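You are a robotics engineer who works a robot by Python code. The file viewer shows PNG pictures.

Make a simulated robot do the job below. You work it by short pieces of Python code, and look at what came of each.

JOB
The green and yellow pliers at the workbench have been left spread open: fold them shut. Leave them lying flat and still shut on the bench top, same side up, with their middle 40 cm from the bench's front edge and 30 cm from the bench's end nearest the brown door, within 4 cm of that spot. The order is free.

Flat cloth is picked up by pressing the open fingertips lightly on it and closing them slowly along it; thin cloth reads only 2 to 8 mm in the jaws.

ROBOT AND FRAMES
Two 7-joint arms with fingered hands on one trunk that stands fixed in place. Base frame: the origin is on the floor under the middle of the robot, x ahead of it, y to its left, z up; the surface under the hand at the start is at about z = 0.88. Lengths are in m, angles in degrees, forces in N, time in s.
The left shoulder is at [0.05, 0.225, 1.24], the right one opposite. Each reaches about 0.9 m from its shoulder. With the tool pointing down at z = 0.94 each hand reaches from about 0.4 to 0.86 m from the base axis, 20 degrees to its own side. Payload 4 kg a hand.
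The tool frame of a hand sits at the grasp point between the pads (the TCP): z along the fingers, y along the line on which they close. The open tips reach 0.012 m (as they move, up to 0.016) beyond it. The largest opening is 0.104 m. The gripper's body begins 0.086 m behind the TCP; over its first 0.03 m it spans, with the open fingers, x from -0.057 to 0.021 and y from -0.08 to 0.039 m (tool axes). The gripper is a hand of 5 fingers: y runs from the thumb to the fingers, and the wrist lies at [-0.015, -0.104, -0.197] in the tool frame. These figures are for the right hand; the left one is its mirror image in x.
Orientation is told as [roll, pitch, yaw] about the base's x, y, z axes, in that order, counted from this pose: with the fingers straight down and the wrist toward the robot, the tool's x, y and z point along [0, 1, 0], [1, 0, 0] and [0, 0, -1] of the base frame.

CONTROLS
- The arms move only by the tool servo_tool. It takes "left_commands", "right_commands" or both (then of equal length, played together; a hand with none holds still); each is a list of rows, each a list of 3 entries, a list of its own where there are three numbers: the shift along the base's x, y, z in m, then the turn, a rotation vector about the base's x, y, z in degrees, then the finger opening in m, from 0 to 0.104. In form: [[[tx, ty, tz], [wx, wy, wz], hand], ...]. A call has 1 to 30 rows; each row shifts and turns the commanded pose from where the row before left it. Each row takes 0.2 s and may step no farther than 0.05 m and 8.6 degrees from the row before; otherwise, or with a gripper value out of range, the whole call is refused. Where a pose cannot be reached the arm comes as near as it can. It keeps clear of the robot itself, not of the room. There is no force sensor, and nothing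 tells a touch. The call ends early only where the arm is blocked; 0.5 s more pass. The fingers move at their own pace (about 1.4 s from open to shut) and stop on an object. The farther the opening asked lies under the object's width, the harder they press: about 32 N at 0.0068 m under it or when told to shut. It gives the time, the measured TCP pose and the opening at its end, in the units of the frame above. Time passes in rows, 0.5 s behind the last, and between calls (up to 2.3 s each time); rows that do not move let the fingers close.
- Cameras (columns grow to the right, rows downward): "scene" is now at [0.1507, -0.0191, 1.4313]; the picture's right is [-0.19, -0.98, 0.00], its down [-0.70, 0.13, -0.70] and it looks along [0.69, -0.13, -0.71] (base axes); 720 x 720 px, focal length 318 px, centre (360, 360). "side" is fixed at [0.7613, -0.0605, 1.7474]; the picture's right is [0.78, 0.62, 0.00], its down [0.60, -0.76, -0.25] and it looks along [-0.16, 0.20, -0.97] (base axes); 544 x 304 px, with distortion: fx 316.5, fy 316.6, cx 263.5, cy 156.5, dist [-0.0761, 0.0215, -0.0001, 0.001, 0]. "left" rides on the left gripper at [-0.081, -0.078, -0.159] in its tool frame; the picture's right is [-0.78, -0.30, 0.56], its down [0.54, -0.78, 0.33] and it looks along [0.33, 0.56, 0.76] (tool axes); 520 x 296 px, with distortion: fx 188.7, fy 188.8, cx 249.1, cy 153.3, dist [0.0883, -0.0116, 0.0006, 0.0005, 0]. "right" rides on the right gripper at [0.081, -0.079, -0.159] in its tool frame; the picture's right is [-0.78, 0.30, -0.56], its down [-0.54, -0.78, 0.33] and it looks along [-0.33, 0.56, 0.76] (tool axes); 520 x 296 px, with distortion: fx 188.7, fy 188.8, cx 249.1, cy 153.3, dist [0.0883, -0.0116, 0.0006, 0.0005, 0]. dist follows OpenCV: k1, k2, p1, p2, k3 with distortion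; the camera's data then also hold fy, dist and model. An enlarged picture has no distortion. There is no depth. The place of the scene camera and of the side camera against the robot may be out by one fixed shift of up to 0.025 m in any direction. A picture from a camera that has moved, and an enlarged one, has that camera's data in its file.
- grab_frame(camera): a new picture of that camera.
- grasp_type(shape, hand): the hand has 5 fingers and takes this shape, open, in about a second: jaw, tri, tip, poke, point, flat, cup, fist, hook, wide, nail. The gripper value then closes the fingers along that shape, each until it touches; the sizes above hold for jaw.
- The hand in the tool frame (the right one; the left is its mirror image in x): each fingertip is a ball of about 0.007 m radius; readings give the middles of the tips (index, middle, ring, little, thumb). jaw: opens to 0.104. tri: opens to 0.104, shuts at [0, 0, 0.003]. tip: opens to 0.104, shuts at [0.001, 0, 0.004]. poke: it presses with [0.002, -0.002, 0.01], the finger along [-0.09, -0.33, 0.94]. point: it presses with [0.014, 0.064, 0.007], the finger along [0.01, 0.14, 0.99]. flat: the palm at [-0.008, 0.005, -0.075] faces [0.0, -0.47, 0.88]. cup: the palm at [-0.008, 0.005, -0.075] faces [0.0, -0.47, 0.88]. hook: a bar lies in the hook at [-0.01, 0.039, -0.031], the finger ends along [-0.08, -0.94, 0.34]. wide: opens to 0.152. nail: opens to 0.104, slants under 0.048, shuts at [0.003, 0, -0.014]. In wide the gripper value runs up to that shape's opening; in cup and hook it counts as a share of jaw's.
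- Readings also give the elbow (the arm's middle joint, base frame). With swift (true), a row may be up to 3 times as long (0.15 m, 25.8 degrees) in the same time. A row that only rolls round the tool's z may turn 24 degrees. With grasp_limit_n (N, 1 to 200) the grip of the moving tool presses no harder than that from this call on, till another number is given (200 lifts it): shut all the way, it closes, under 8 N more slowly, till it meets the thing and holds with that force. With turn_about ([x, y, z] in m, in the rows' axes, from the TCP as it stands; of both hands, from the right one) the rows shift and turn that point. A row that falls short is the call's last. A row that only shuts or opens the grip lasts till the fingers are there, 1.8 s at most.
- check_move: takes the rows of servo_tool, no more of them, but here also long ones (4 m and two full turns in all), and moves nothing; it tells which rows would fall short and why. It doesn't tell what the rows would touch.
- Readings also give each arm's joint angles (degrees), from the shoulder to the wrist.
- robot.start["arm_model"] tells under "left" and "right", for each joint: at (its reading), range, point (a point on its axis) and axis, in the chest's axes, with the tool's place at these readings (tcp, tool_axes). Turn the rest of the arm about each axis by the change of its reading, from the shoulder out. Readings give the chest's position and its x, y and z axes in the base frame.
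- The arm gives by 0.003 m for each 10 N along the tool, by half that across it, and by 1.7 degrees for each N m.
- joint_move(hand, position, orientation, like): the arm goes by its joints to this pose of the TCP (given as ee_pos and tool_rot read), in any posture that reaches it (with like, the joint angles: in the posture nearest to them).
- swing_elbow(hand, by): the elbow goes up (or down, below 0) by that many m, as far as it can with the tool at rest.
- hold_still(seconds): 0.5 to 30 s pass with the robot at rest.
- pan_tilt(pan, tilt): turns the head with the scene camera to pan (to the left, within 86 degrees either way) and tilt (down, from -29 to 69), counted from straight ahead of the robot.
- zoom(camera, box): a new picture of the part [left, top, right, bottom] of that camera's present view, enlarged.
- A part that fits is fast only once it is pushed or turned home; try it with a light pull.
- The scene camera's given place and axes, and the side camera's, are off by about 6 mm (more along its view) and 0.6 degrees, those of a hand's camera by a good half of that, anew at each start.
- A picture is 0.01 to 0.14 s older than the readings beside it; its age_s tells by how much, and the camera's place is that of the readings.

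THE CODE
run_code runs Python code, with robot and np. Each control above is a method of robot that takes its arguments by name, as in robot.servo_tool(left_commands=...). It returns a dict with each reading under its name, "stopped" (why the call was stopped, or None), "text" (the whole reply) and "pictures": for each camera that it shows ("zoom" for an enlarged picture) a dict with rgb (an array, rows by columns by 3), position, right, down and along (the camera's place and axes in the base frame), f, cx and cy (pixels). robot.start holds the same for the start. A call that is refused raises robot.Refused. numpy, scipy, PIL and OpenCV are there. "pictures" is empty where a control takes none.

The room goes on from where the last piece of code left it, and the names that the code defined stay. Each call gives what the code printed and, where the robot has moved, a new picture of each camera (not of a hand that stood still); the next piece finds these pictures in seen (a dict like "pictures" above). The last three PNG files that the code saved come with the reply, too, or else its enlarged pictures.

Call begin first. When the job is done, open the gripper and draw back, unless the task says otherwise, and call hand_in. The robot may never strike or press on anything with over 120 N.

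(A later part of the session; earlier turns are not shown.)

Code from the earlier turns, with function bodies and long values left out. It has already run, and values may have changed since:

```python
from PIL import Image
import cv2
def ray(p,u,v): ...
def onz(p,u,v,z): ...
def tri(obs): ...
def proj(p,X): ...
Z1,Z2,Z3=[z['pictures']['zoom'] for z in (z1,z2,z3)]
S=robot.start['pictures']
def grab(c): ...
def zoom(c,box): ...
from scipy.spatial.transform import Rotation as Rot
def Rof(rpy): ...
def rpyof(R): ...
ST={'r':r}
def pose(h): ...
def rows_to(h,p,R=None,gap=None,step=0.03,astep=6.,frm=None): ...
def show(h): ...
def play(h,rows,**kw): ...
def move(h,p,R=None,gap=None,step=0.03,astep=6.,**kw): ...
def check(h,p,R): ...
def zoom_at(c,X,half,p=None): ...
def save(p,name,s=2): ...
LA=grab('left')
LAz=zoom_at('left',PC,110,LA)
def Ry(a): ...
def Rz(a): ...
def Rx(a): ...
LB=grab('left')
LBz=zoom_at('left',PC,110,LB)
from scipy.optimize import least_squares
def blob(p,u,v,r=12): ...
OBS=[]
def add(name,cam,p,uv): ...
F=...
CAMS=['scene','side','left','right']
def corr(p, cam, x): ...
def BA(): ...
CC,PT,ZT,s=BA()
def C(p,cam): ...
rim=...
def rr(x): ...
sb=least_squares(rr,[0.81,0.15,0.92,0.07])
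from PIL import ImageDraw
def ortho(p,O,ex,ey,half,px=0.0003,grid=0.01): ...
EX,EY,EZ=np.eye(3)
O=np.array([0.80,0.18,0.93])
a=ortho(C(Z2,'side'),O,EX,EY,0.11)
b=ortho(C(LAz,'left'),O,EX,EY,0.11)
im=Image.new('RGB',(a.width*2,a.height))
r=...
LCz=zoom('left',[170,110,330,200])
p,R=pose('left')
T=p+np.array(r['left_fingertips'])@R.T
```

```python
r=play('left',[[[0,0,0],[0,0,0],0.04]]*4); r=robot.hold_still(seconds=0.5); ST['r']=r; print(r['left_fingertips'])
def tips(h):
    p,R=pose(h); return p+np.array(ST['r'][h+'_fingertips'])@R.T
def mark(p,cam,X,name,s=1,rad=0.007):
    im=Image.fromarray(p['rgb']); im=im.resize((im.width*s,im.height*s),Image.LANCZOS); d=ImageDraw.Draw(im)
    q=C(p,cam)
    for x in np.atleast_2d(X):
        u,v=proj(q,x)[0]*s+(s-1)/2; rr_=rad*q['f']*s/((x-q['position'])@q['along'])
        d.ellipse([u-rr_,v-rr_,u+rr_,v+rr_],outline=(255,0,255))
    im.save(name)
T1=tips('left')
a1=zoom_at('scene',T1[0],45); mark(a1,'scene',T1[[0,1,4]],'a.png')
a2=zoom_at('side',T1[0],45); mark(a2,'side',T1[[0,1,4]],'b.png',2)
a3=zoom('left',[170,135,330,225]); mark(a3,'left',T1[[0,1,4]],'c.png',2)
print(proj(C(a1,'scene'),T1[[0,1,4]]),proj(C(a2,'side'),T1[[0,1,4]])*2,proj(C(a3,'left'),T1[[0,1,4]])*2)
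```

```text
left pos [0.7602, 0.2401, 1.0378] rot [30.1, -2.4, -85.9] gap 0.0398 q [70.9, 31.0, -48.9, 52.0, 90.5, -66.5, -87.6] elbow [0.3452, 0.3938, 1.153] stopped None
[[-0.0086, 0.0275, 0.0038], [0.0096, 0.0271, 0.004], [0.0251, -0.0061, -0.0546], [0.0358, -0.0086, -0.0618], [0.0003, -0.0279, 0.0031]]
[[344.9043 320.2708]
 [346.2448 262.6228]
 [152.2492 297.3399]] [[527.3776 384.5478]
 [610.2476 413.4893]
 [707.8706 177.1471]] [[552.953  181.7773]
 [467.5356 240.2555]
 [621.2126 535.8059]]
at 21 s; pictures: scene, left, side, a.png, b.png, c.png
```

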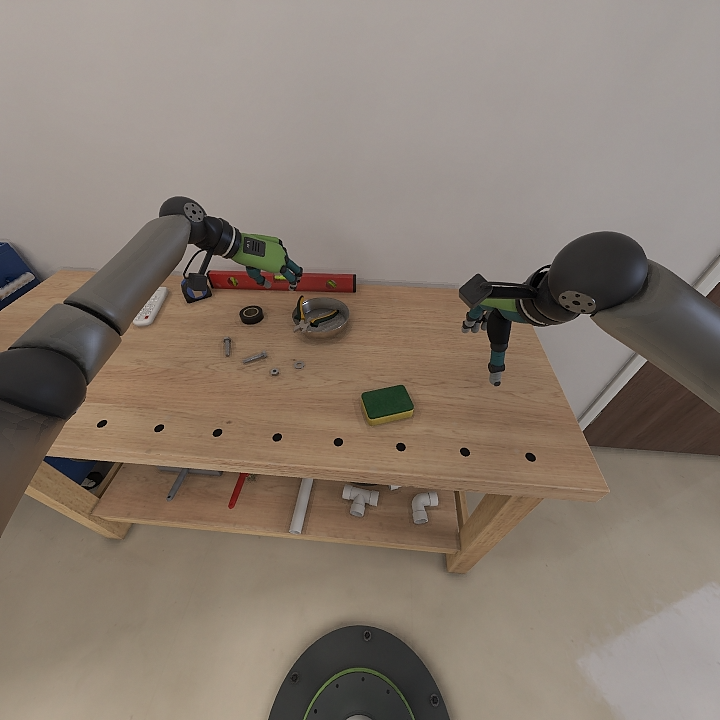

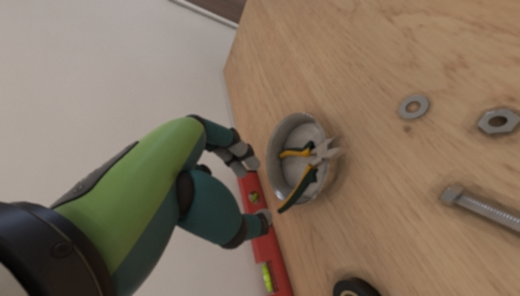

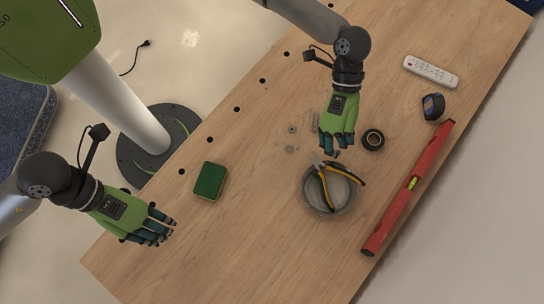

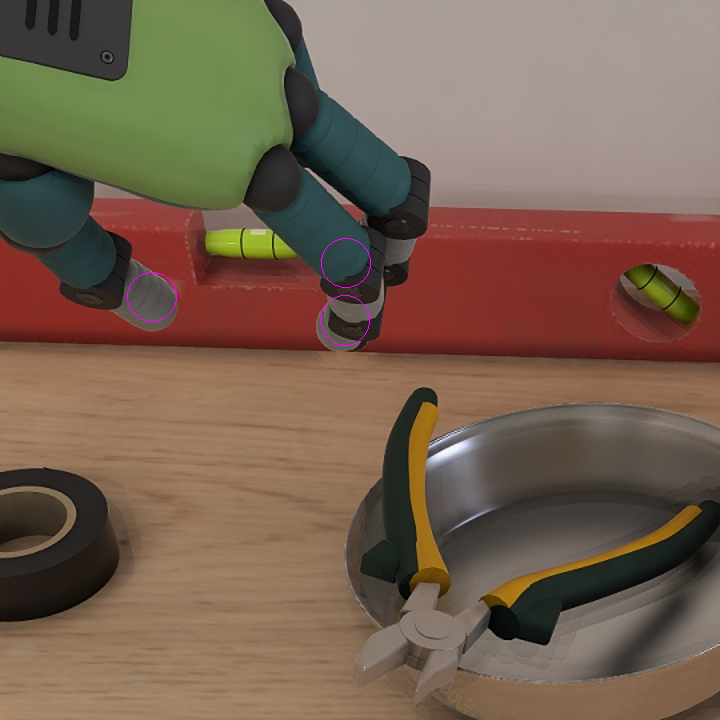

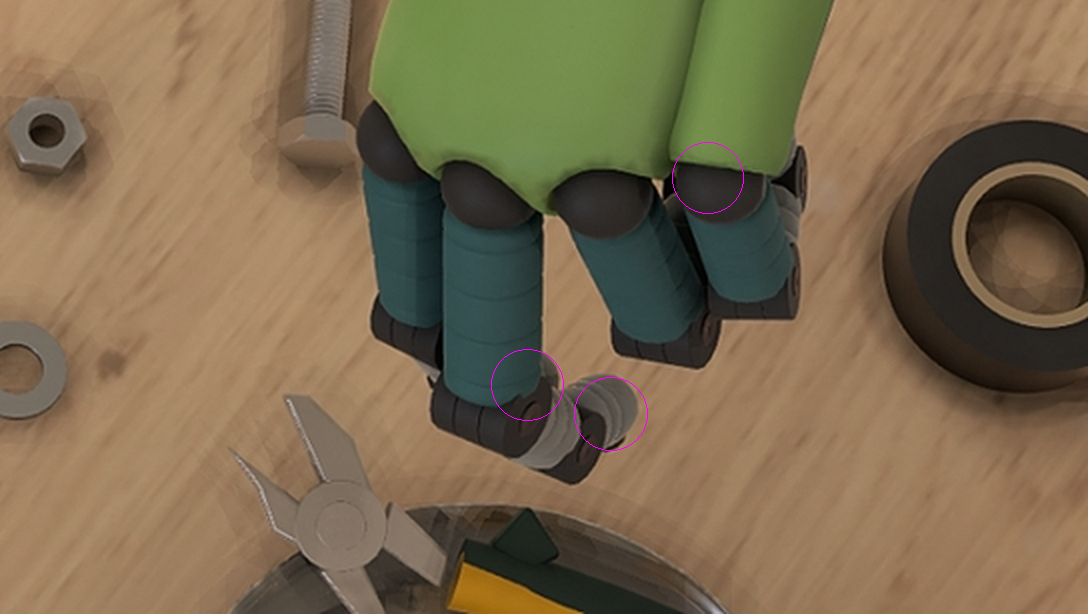

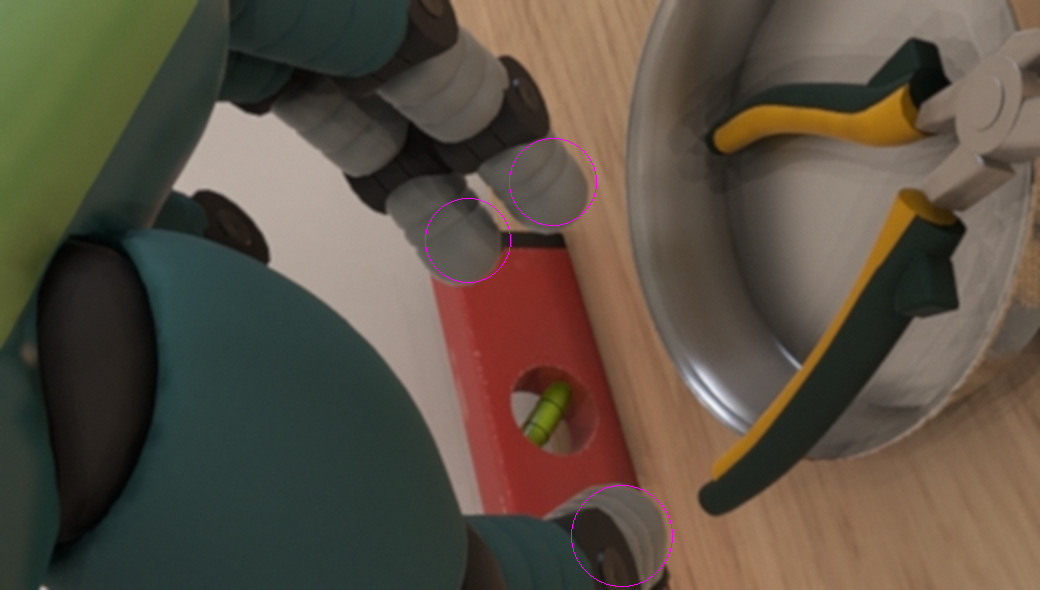

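```python
KN=[('scene',a1,(341,326),T1[0]),('scene',a1,(153,305),T1[4]),('side',a2,np.array((602,410))/2-.25,T1[1]),
('left',a3,np.array((545,188))/2-.25,T1[0]),('left',a3,np.array((458,244))/2-.25,T1[1]),('left',a3,np.array((620,533))/2-.25,T1[4])]
add('pivot','scene',a1,(433,624));add('pivot','side',a2,np.array((340,525))/2-.25);add('washer','side',a2,np.array((16,368))/2-.25)
add('tipL','scene',a1,(425,397))
def BA():
    names=sorted(set(o[0] for o in OBS))
    X0=[]
    for n in names:
        ob=[(o[2],*o[3]) for o in OBS if o[0]==n]
        X0.append(tri(ob)[0] if len(set(tuple(o[0]['position']) for o in ob))>1 else onz(*ob[0],0.88))
    x0=np.concatenate([np.zeros(24),np.ravel(X0),[0.88]])
    def res(x):
        out=[]
        for n,c,p,uv in OBS:
            q=corr(p,c,x[6*CAMS.index(c):][:6]); X=x[24+3*names.index(n):][:3]
            dist=np.linalg.norm(X-q['position'])
            sig=np.hypot(0.5,0.001*p['f']/dist)
            out+=list((proj(q,X)[0]-uv)/sig)
        for c,p,uv,X in KN:
            q=corr(p,c,x[6*CAMS.index(c):][:6]); dist=np.linalg.norm(X-q['position'])
            out+=list((proj(q,X)[0]-uv)/(0.0008*p['f']/dist))
        for i,c in enumerate(CAMS):
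            out+=list(x[6*i:6*i+3]/(0.015 if i<2 else np.array([0.0025,0.0025,0.005])))+list(x[6*i+3:6*i+6]/np.radians(0.5 if i<2 else 0.3))
        for j,n in enumerate(names):
            if n[0]=='h' or n.startswith('corner'): out.append((x[24+3*j+2]-x[-1])/0.0005)
            if n=='washer': out.append((x[24+3*j+2]-x[-1]-0.003)/0.001)
        return np.array(out)
    s=least_squares(res,x0,loss='soft_l1',x_scale=0.01)
    return {c:s.x[6*i:6*i+6] for i,c in enumerate(CAMS)},{n:s.x[24+3*j:][:3] for j,n in enumerate(names)},s.x[-1],s
CC,PT,ZT,s=BA()
for c in CC: print(c,CC[c][:3],np.degrees(CC[c][3:]))
for n in PT: print(n,PT[n])
print(ZT,np.sqrt(np.mean(s.fun**2)),np.abs(s.fun).max())
sb=least_squares(rr,[0.81,0.15,0.92,0.07]); print('bowl',sb.x); BOWL=sb.x
# handle front end (centre of plastic face) and guard
print('front L',tri([(C(a1,'scene'),424,583),(C(a3,'left'),932/2,212/2),(C(LAz,'left'),511/2,415/2),(C(a2,'side'),458/2,578/2)]))
print('front R',tri([(C(a1,'scene'),497,614),(C(a3,'left'),930/2,100/2),(C(LAz,'left'),606/2,393/2)]))
```

```text
scene [-0.0046  0.0005 -0.0053] [-0.3379  0.3587  0.1828]
side [-0.0042  0.0134 -0.0078] [ 0.181   0.1574 -0.0137]
left [-0.001   0.0019  0.0073] [ 0.2801 -0.1778 -0.4017]
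right [ 0.0026 -0.0005 -0.0012] [ 0.09    0.1092 -0.0059]
h0 [ 0.4641 -0.285   0.8798]
h1 [ 0.4642 -0.1637  0.8798]
h2 [ 0.4648 -0.0439  0.8798]
h3 [0.4655 0.0764 0.8798]
h4 [0.4662 0.1968 0.8798]
h5 [0.4671 0.3168 0.8798]
h6 [0.4673 0.4366 0.8798]
jawL [0.7185 0.2126 0.9345]
jawR [0.7161 0.1951 0.929 ]
pivot [0.7449 0.1959 0.9338]
tipL [0.8771 0.2275 0.9251]
tipR [0.8552 0.1273 0.8997]
washer [0.6613 0.1948 0.8817]
0.8797602896118769 0.5849287905312269 2.0726038110258775
bowl [0.8106 0.1641 0.922  0.0743]
front L (array([0.7717, 0.2046, 0.9285]), [0.0007, 0.0008, 0.0006, 0.0006])
front R (array([0.7643, 0.1811, 0.9236]), [0.0003, 0.0004, 0.0004])
at 21 s; pictures: none, as the robot has not moved
```

```python
Pp=np.array([[0.7717,0.2046,0.9285],[0.7643,0.1811,0.9236],[0.8771,0.2275,0.9258],[0.8552,0.1273,0.8997]])
n=np.linalg.svd(Pp-Pp.mean(0))[2][2]; n*=np.sign(n[2]); print('normal',n,(Pp-Pp.mean(0))@n,(PT['pivot']-Pp.mean(0))@n)
NP=n.copy()
G=np.array([0.798,0.2152,0]); G[2]=Pp.mean(0)[2]-(n[:2]@(G[:2]-Pp.mean(0)[:2]))/n[2]; print('G',G)
def graspR(t,rollfrac=1.0,ang=17):
    nn=n*rollfrac+EZ*(1-rollfrac); nn/=np.linalg.norm(nn)
    hx=np.array([np.cos(np.radians(ang)),np.sin(np.radians(ang)),0]); hx-=nn*(hx@nn); hx/=np.linalg.norm(hx)
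    z=-nn; y=np.cross(z,hx)
    R=np.stack([hx,y,z],1)
    return Rot.from_rotvec(y*t,degrees=True).as_matrix()@R
for rf in (1,0.7):
  for t in (20,23,26,29):
    R=graspR(t,rf); P=G-R@np.array([0,0,0.003])
    w=P+R@np.array([0.015,-0.104,-0.197])
    print(rf,t,R[:,2],'wrist',w,np.linalg.norm(w-[0.05,0.225,1.24]).round(3),check('left',P,R).split('\n')[0])
```

```text
normal [ 0.0881 -0.2671  0.9596] [-0.0005  0.0005  0.0001 -0.0001] 0.004625384761043732
G [0.798  0.2152 0.9295]
1 20 [ 0.2441  0.3515 -0.9038] wrist [0.7339 0.2431 1.1444] 0.691 left hand would fall short: row 1 (row 1: the arm is stretched; short by 0.012 m and 3.0 degrees; no clear posture reaches the last pose from here; it does with the tool turned by [8.0, -28.0, -8.0] degrees about the base axes)
1 23 [ 0.2923  0.3607 -0.8857] wrist [0.7241 0.241  1.1414] 0.681 every row is in reach
1 26 [ 0.3398  0.3689 -0.8651] wrist [0.7143 0.2391 1.138 ] 0.672 every row is in reach
1 29 [ 0.3863  0.3761 -0.8422] wrist [0.7047 0.2373 1.1341] 0.663 every row is in reach
0.7 20 [ 0.2685  0.2775 -0.9224] wrist [0.7283 0.2604 1.1396] 0.687 left hand would fall short: row 1 (row 1: the arm is stretched; short by 0.007 m and 1.0 degrees; no clear posture reaches the last pose from here; it does with the tool turned by [9.0, -28.0, -6.0] degrees about the base axes)
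0.7 23 [ 0.3163  0.2881 -0.9039] wrist [0.7185 0.258  1.1366] 0.677 every row is in reach
0.7 26 [ 0.3632  0.298  -0.8828] wrist [0.7089 0.2558 1.1331] 0.668 every row is in reach
0.7 29 [ 0.4091  0.3071 -0.8593] wrist [0.6994 0.2537 1.1291] 0.659 every row is in reach
at 21 s; pictures: scene, side
```

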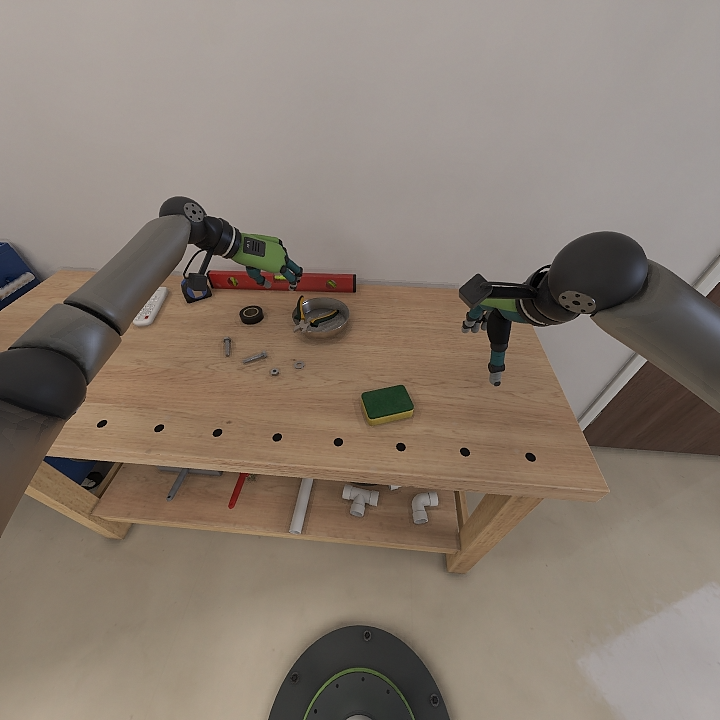

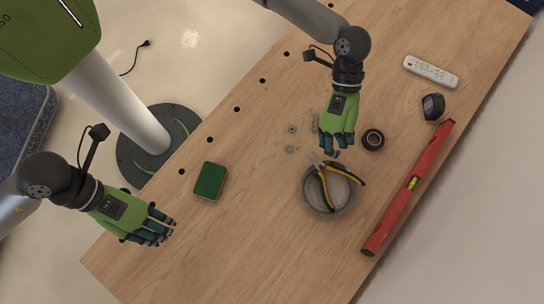

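```python
RG=graspR(25,0.8); PG=G-RG@np.array([0,0,0.003])
print(PG,rpyof(RG))
move('left',PG+[-0.01,0,0.07],RG,gap=0.034,step=0.02,astep=4)
move('left',PG+[0,0,0.03],RG,gap=0.034,step=0.01,astep=4)
r=robot.hold_still(seconds=0.5); ST['r']=r; show('left'); print(tips('left'))
def looks(X,h='left',hs=35,hd=40,hh=70,marks=None):
    a=zoom_at('scene',X,hs); b=zoom_at('side',X,hd); c=zoom_at(h,X,hh)
    if marks is None: save(a,'a.png',1); save(b,'b.png'); save(c,'c.png')
    else: mark(a,'scene',marks,'a.png',1,0.002); mark(b,'side',marks,'b.png',2,0.002); mark(c,h,marks,'c.png',2,0.002)
    return a,b,c
V=looks(G,marks=[G,PT['pivot'],PT['tipL']])
```

```text
[0.797  0.2142 0.9322] [ 24.7148  13.0846 -73.    ]
left pos [0.7863, 0.2141, 1.0031] rot [24.9, 12.9, -73.2] gap 0.0324 q [77.9, 18.9, -60.3, 38.9, 74.2, -65.6, -70.6] elbow [0.3788, 0.3227, 1.1818] stopped None
left pos [0.7964, 0.2142, 0.963] rot [24.5, 13.5, -73.0] gap 0.0324 q [77.1, 13.7, -59.4, 27.4, 74.4, -61.9, -77.1] elbow [0.3887, 0.2925, 1.173] stopped None
left pos [0.7964, 0.2146, 0.9633] rot [24.5, 13.5, -73.0] gap 0.0324 q [77.1, 13.7, -59.4, 27.5, 74.3, -61.9, -77.0] elbow [0.3887, 0.2925, 1.173] stopped None
[[0.7981 0.1917 0.9509]
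 [0.8127 0.195  0.9582]
 [0.799  0.2069 1.0232]
 [0.8055 0.2088 1.0344]
 [0.7902 0.2388 0.9664]]
at 24 s; pictures: scene, left, side, a.png, b.png, c.png
```

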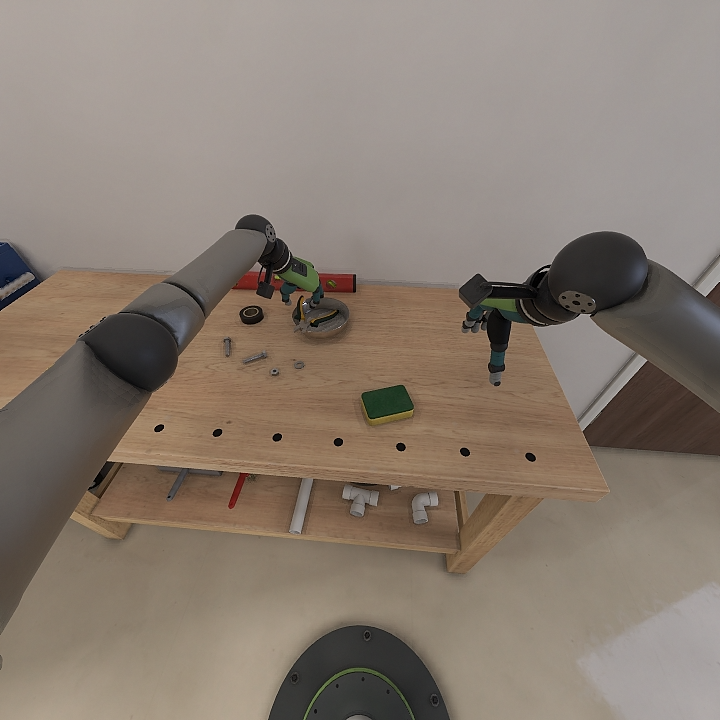

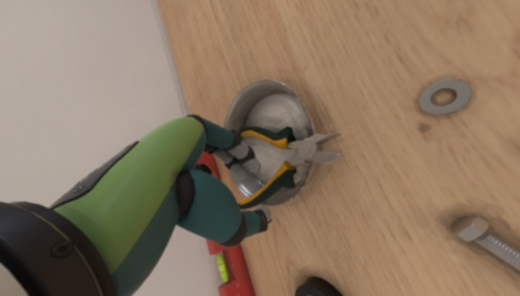

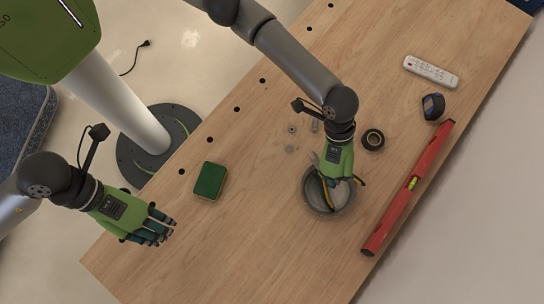

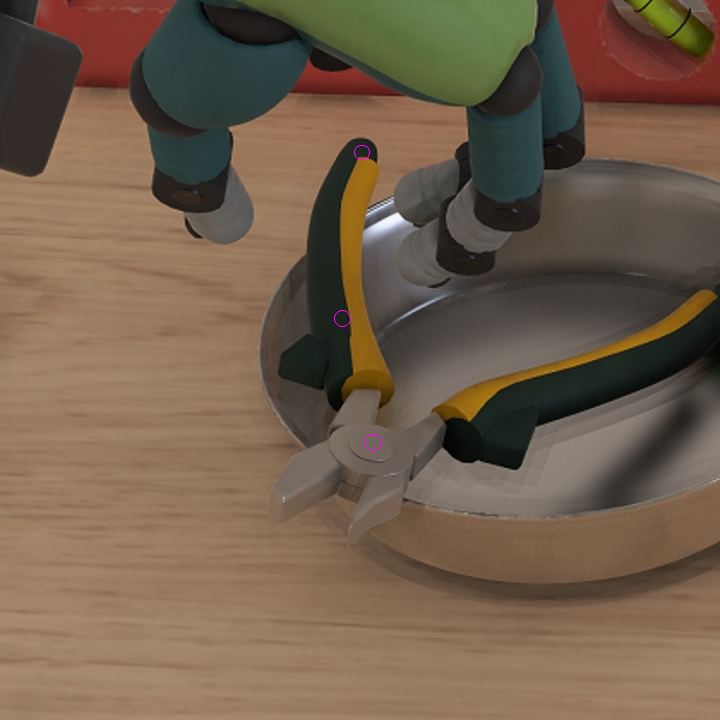

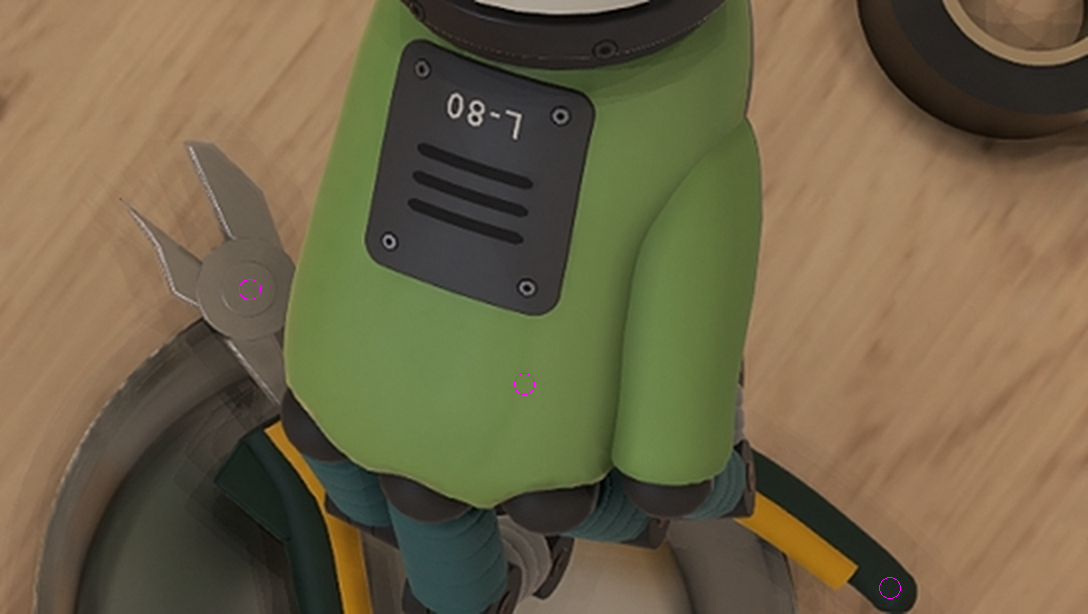

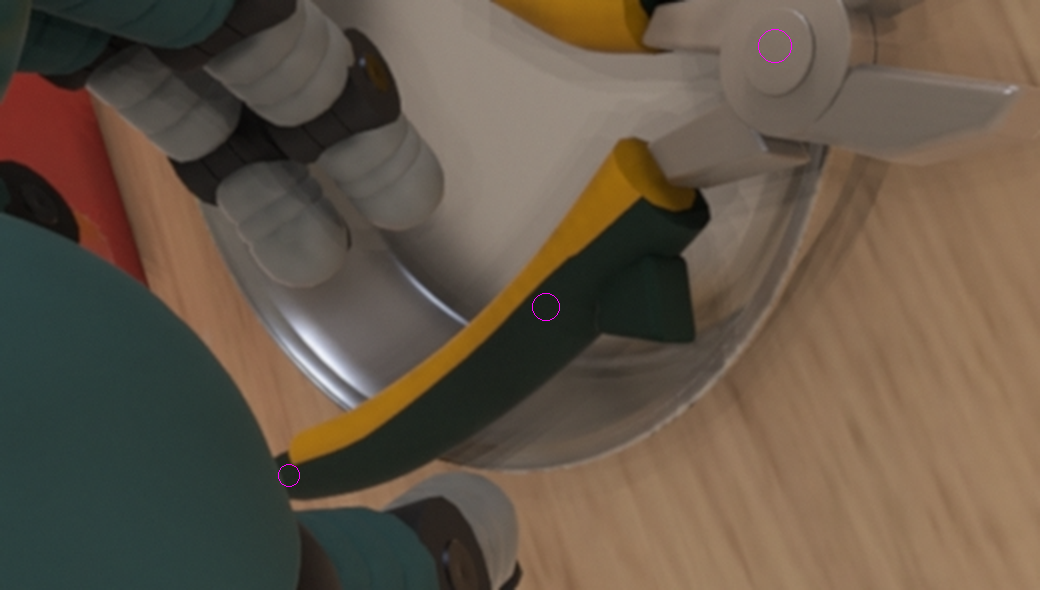

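```python
move('left',PG+[0.001,0,0.0],RG,gap=0.034,step=0.006,astep=4)
r=robot.hold_still(seconds=0.5); ST['r']=r; show('left'); print(tips('left'))
V=looks(G,marks=[G,PT['pivot'],PT['tipL']])
```

```text
left pos [0.7998, 0.2142, 0.9301] rot [24.8, 12.9, -72.9] gap 0.0324 q [75.2, 11.7, -58.0, 22.7, 74.8, -58.4, -81.1] elbow [0.3861, 0.28, 1.1615] stopped None
left pos [0.7999, 0.2145, 0.9303] rot [24.8, 12.9, -72.9] gap 0.0324 q [75.2, 11.7, -58.1, 22.7, 74.8, -58.4, -81.1] elbow [0.3861, 0.28, 1.1615] stopped None
[[0.8017 0.1915 0.9181]
 [0.8163 0.1948 0.9255]
 [0.802  0.2073 0.9902]
 [0.8084 0.2093 1.0015]
 [0.7937 0.2387 0.9332]]
at 26 s; pictures: scene, left, side, a.png, b.png, c.png
```

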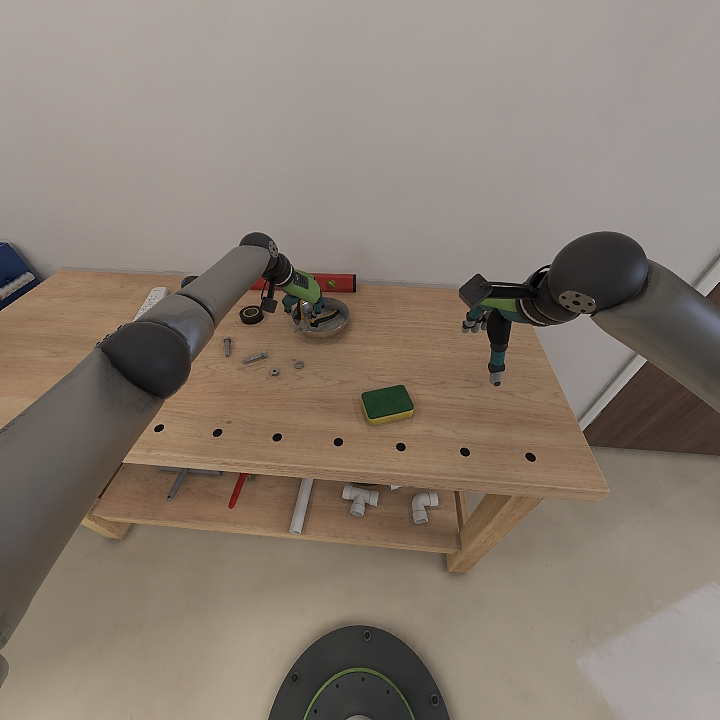

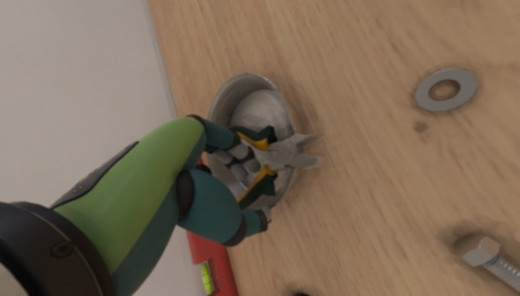

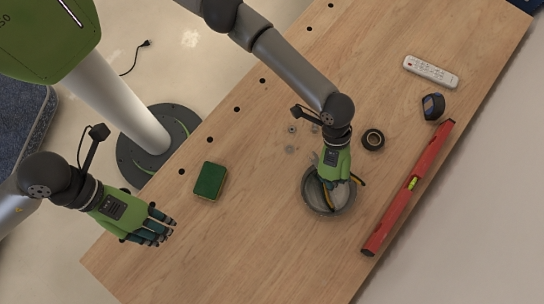

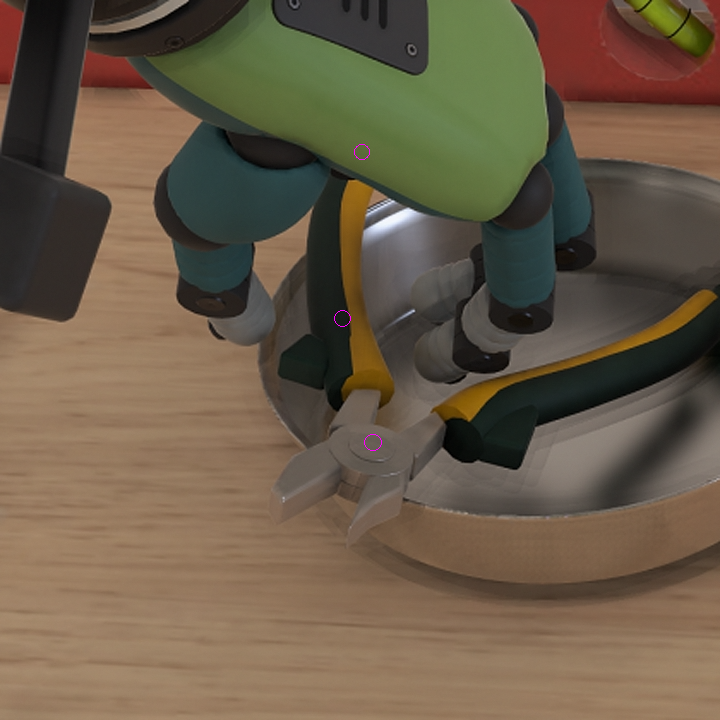

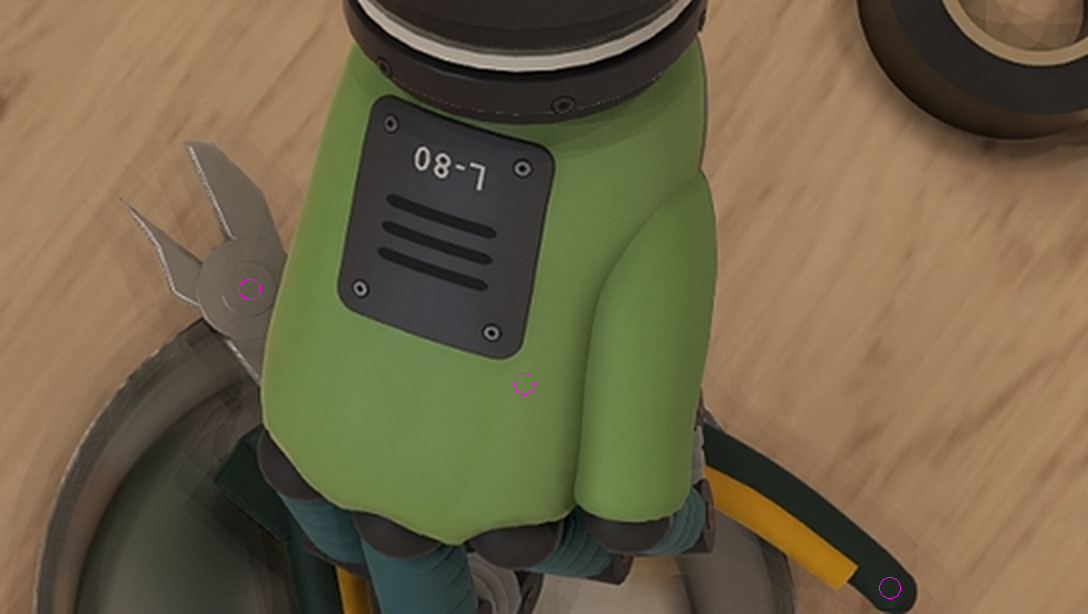

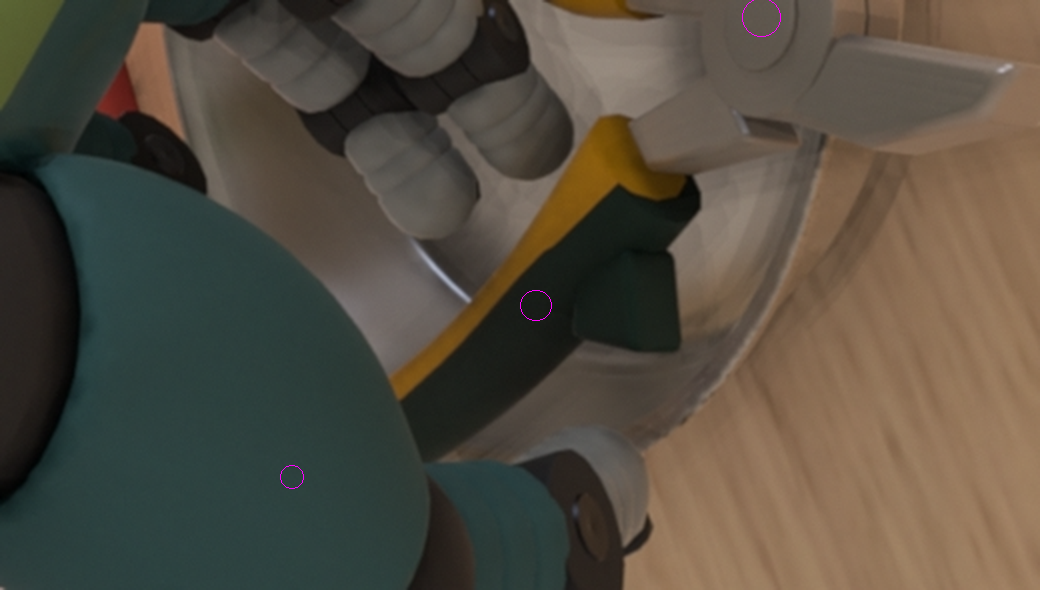

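```python
r=play('left',[[[0,0,0],[0,0,0],0.0]]+[[[0,0,0],[0,0,0],0.0]]*3,grasp_limit_n=20)
print(r['left_fingertips']); print(tips('left'))
V=looks(G,marks=[G,PT['pivot'],PT['tipL']])
```

```text
left pos [0.8, 0.2146, 0.93] rot [24.8, 12.9, -72.9] gap 0.0023 q [75.2, 11.7, -58.1, 22.7, 74.8, -58.3, -81.0] elbow [0.3861, 0.28, 1.1615] stopped None
[[-0.0091, 0.0054, 0.0037], [0.0067, 0.0068, 0.0032], [0.0247, -0.0079, -0.0609], [0.0355, -0.0071, -0.0668], [0.0004, -0.014, 0.0031]]
[[0.7947 0.2091 0.9218]
 [0.809  0.2105 0.9284]
 [0.7991 0.207  0.9958]
 [0.8069 0.2063 1.0052]
 [0.7974 0.2287 0.9305]]
at 28 s; pictures: scene, left, side, a.png, b.png, c.png
```

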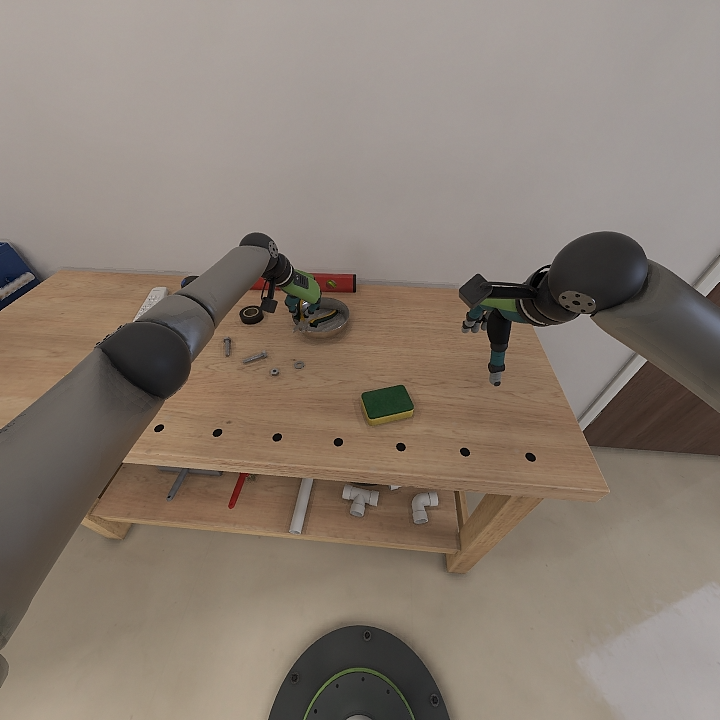

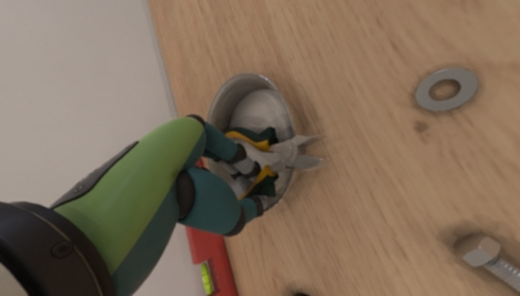

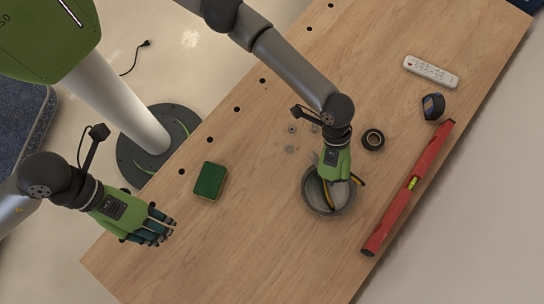

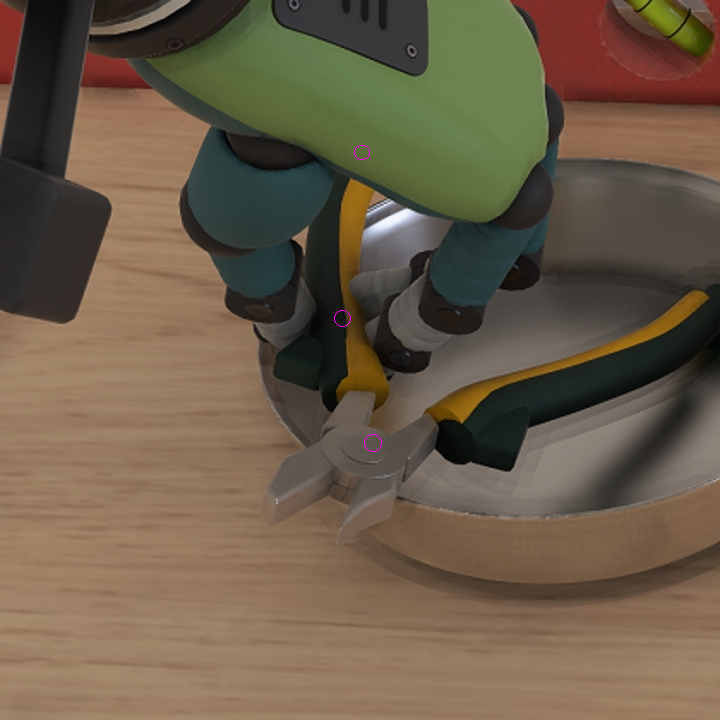

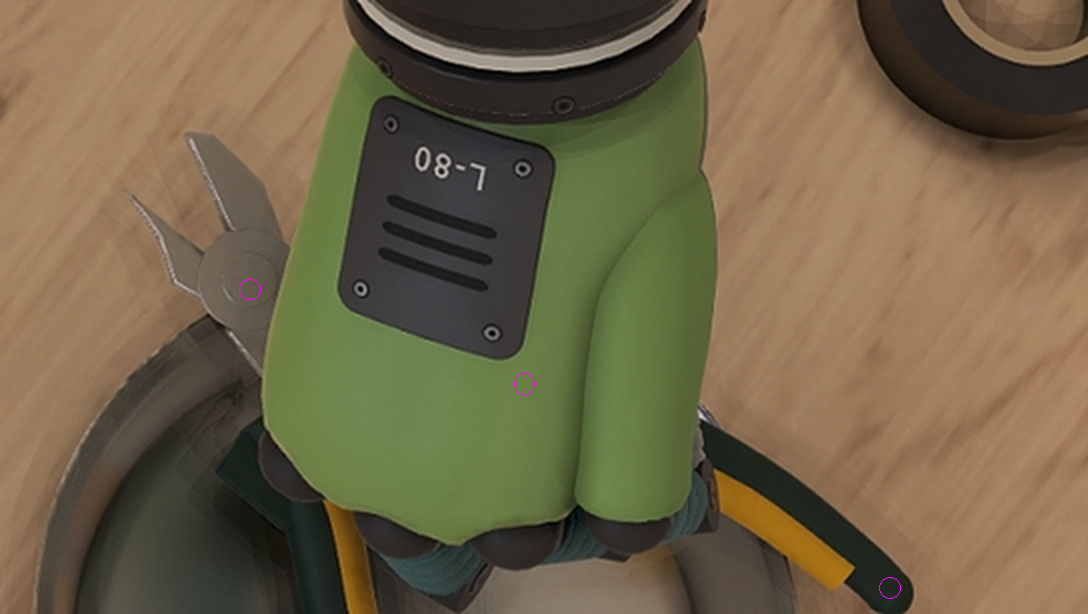

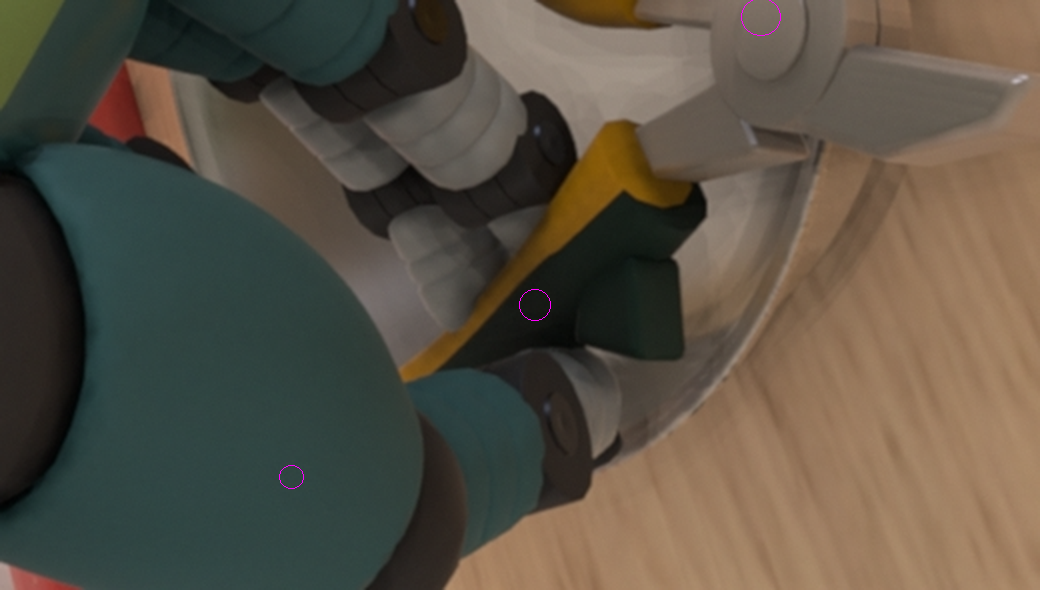

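```python
r=play('left',[[[-0.0003,0,0.002],[0,0,0],0.0]]*6)
print(r['left_fingertips']); print(tips('left'))
V=looks(G,hh=110)
```

```text
left pos [0.799, 0.2154, 0.9421] rot [24.8, 13.0, -72.8] gap 0.0023 q [75.4, 13.1, -58.3, 26.0, 74.0, -59.6, -78.7] elbow [0.3868, 0.2893, 1.1612] stopped None
[[-0.0091, 0.0054, 0.0037], [0.0056, 0.0066, 0.0042], [0.0252, -0.0043, -0.0663], [0.0372, -0.0059, -0.0701], [0.0004, -0.014, 0.0031]]
[[0.7937 0.2099 0.9339]
 [0.8073 0.2116 0.9392]
 [0.7978 0.2027 1.012 ]
 [0.8067 0.2052 1.0206]
 [0.7964 0.2295 0.9427]]
at 30 s; pictures: scene, left, side, a.png, b.png, c.png
```

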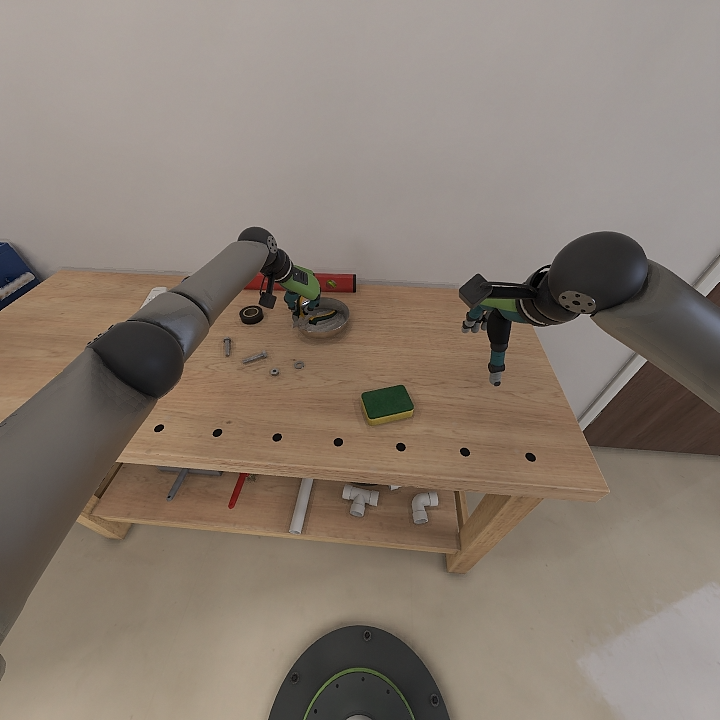

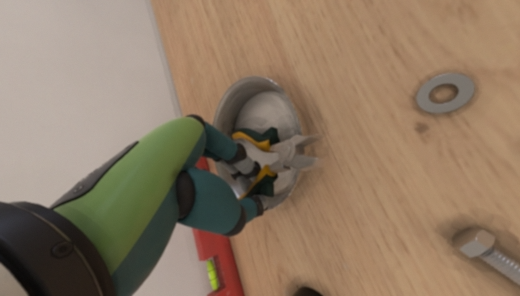

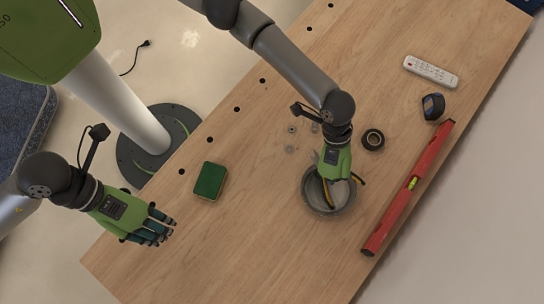

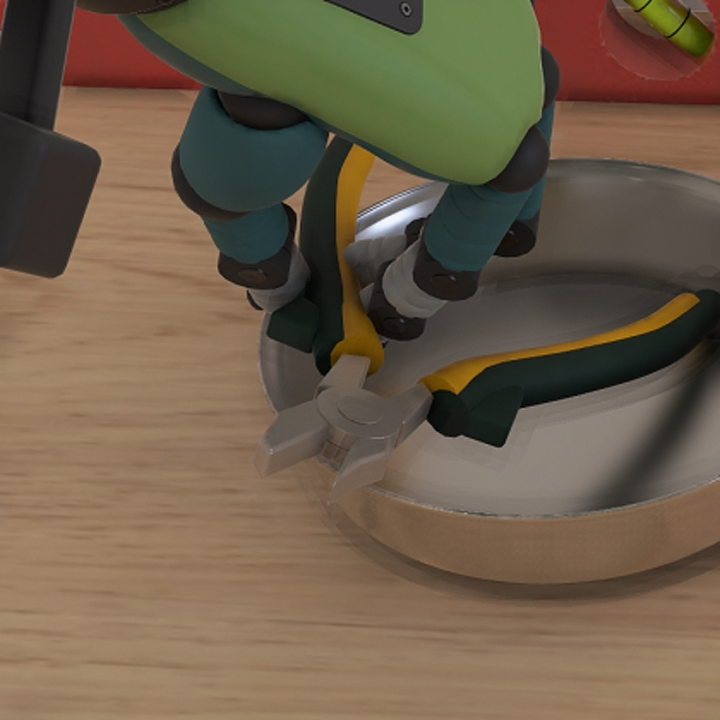

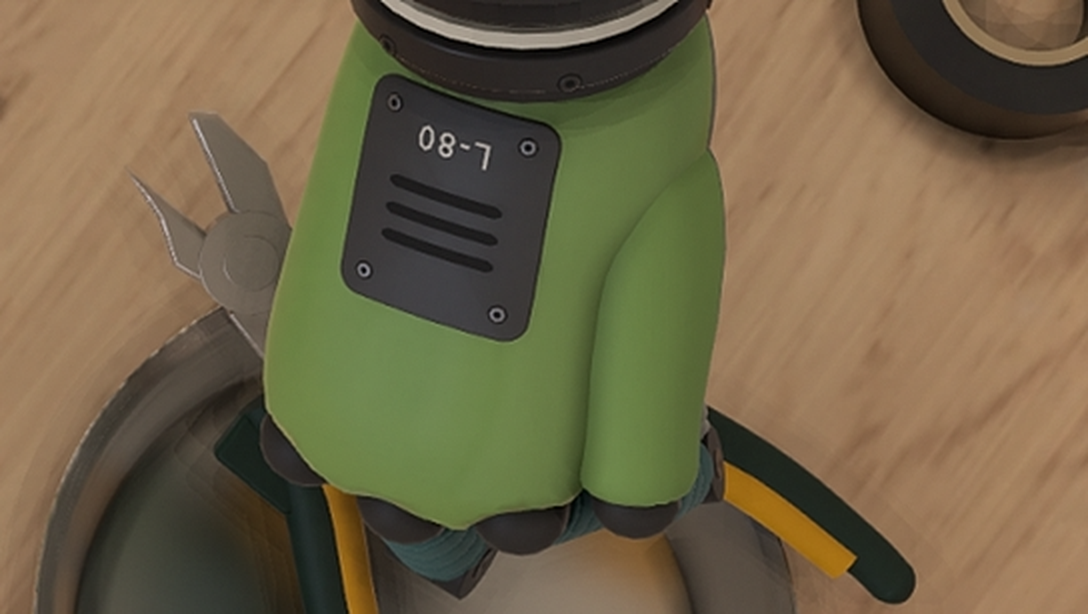

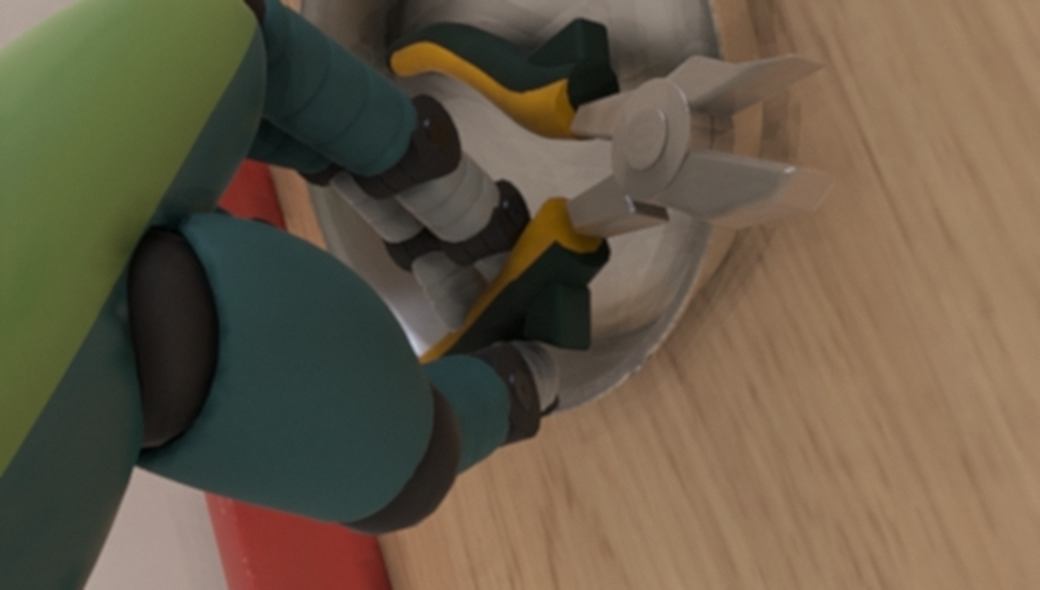

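```python
r=play('left',[[[0,0,0],[0,0,0],0.0]]*4,grasp_limit_n=200)
print(r['left_fingertips'])
s0=zoom('scene',[285,285,355,355]); save(s0,'a.png',1)
r=play('left',[[[-0.0003,0,0.002],[0,0,0],0.0]]*4)
print(r['left_fingertips']); print(tips('left'))
s1=zoom('scene',[285,285,355,355]); save(s1,'b.png',1)
l1=zoom('left',[190,110,350,200]); save(l1,'c.png')
```

```text
left pos [0.799, 0.2152, 0.9423] rot [24.8, 12.9, -72.9] gap 0.0019 q [75.4, 13.1, -58.3, 26.0, 74.1, -59.6, -78.8] elbow [0.3848, 0.2829, 1.1616] stopped None
[[-0.0092, 0.0058, 0.0041], [0.01, 0.0052, 0.0026], [0.0252, -0.0043, -0.0663], [0.0372, -0.0059, -0.0701], [-0.0025, -0.0129, 0.0026]]
left pos [0.7969, 0.2139, 0.9509] rot [24.8, 13.0, -72.8] gap 0.0019 q [75.3, 14.4, -58.5, 29.2, 73.5, -60.7, -76.6] elbow [0.384, 0.2933, 1.1649] stopped None
[[-0.0092, 0.0058, 0.0041], [0.01, 0.0052, 0.0026], [0.0252, -0.0043, -0.0663], [0.0372, -0.0059, -0.0701], [-0.0017, -0.0122, 0.0018]]
[[0.7917 0.2082 0.9422]
 [0.8082 0.2117 0.9515]
 [0.7957 0.2012 1.0208]
 [0.8046 0.2037 1.0294]
 [0.7925 0.2255 0.9514]]
at 32 s; pictures: scene, left, side, a.png, b.png, c.png
```

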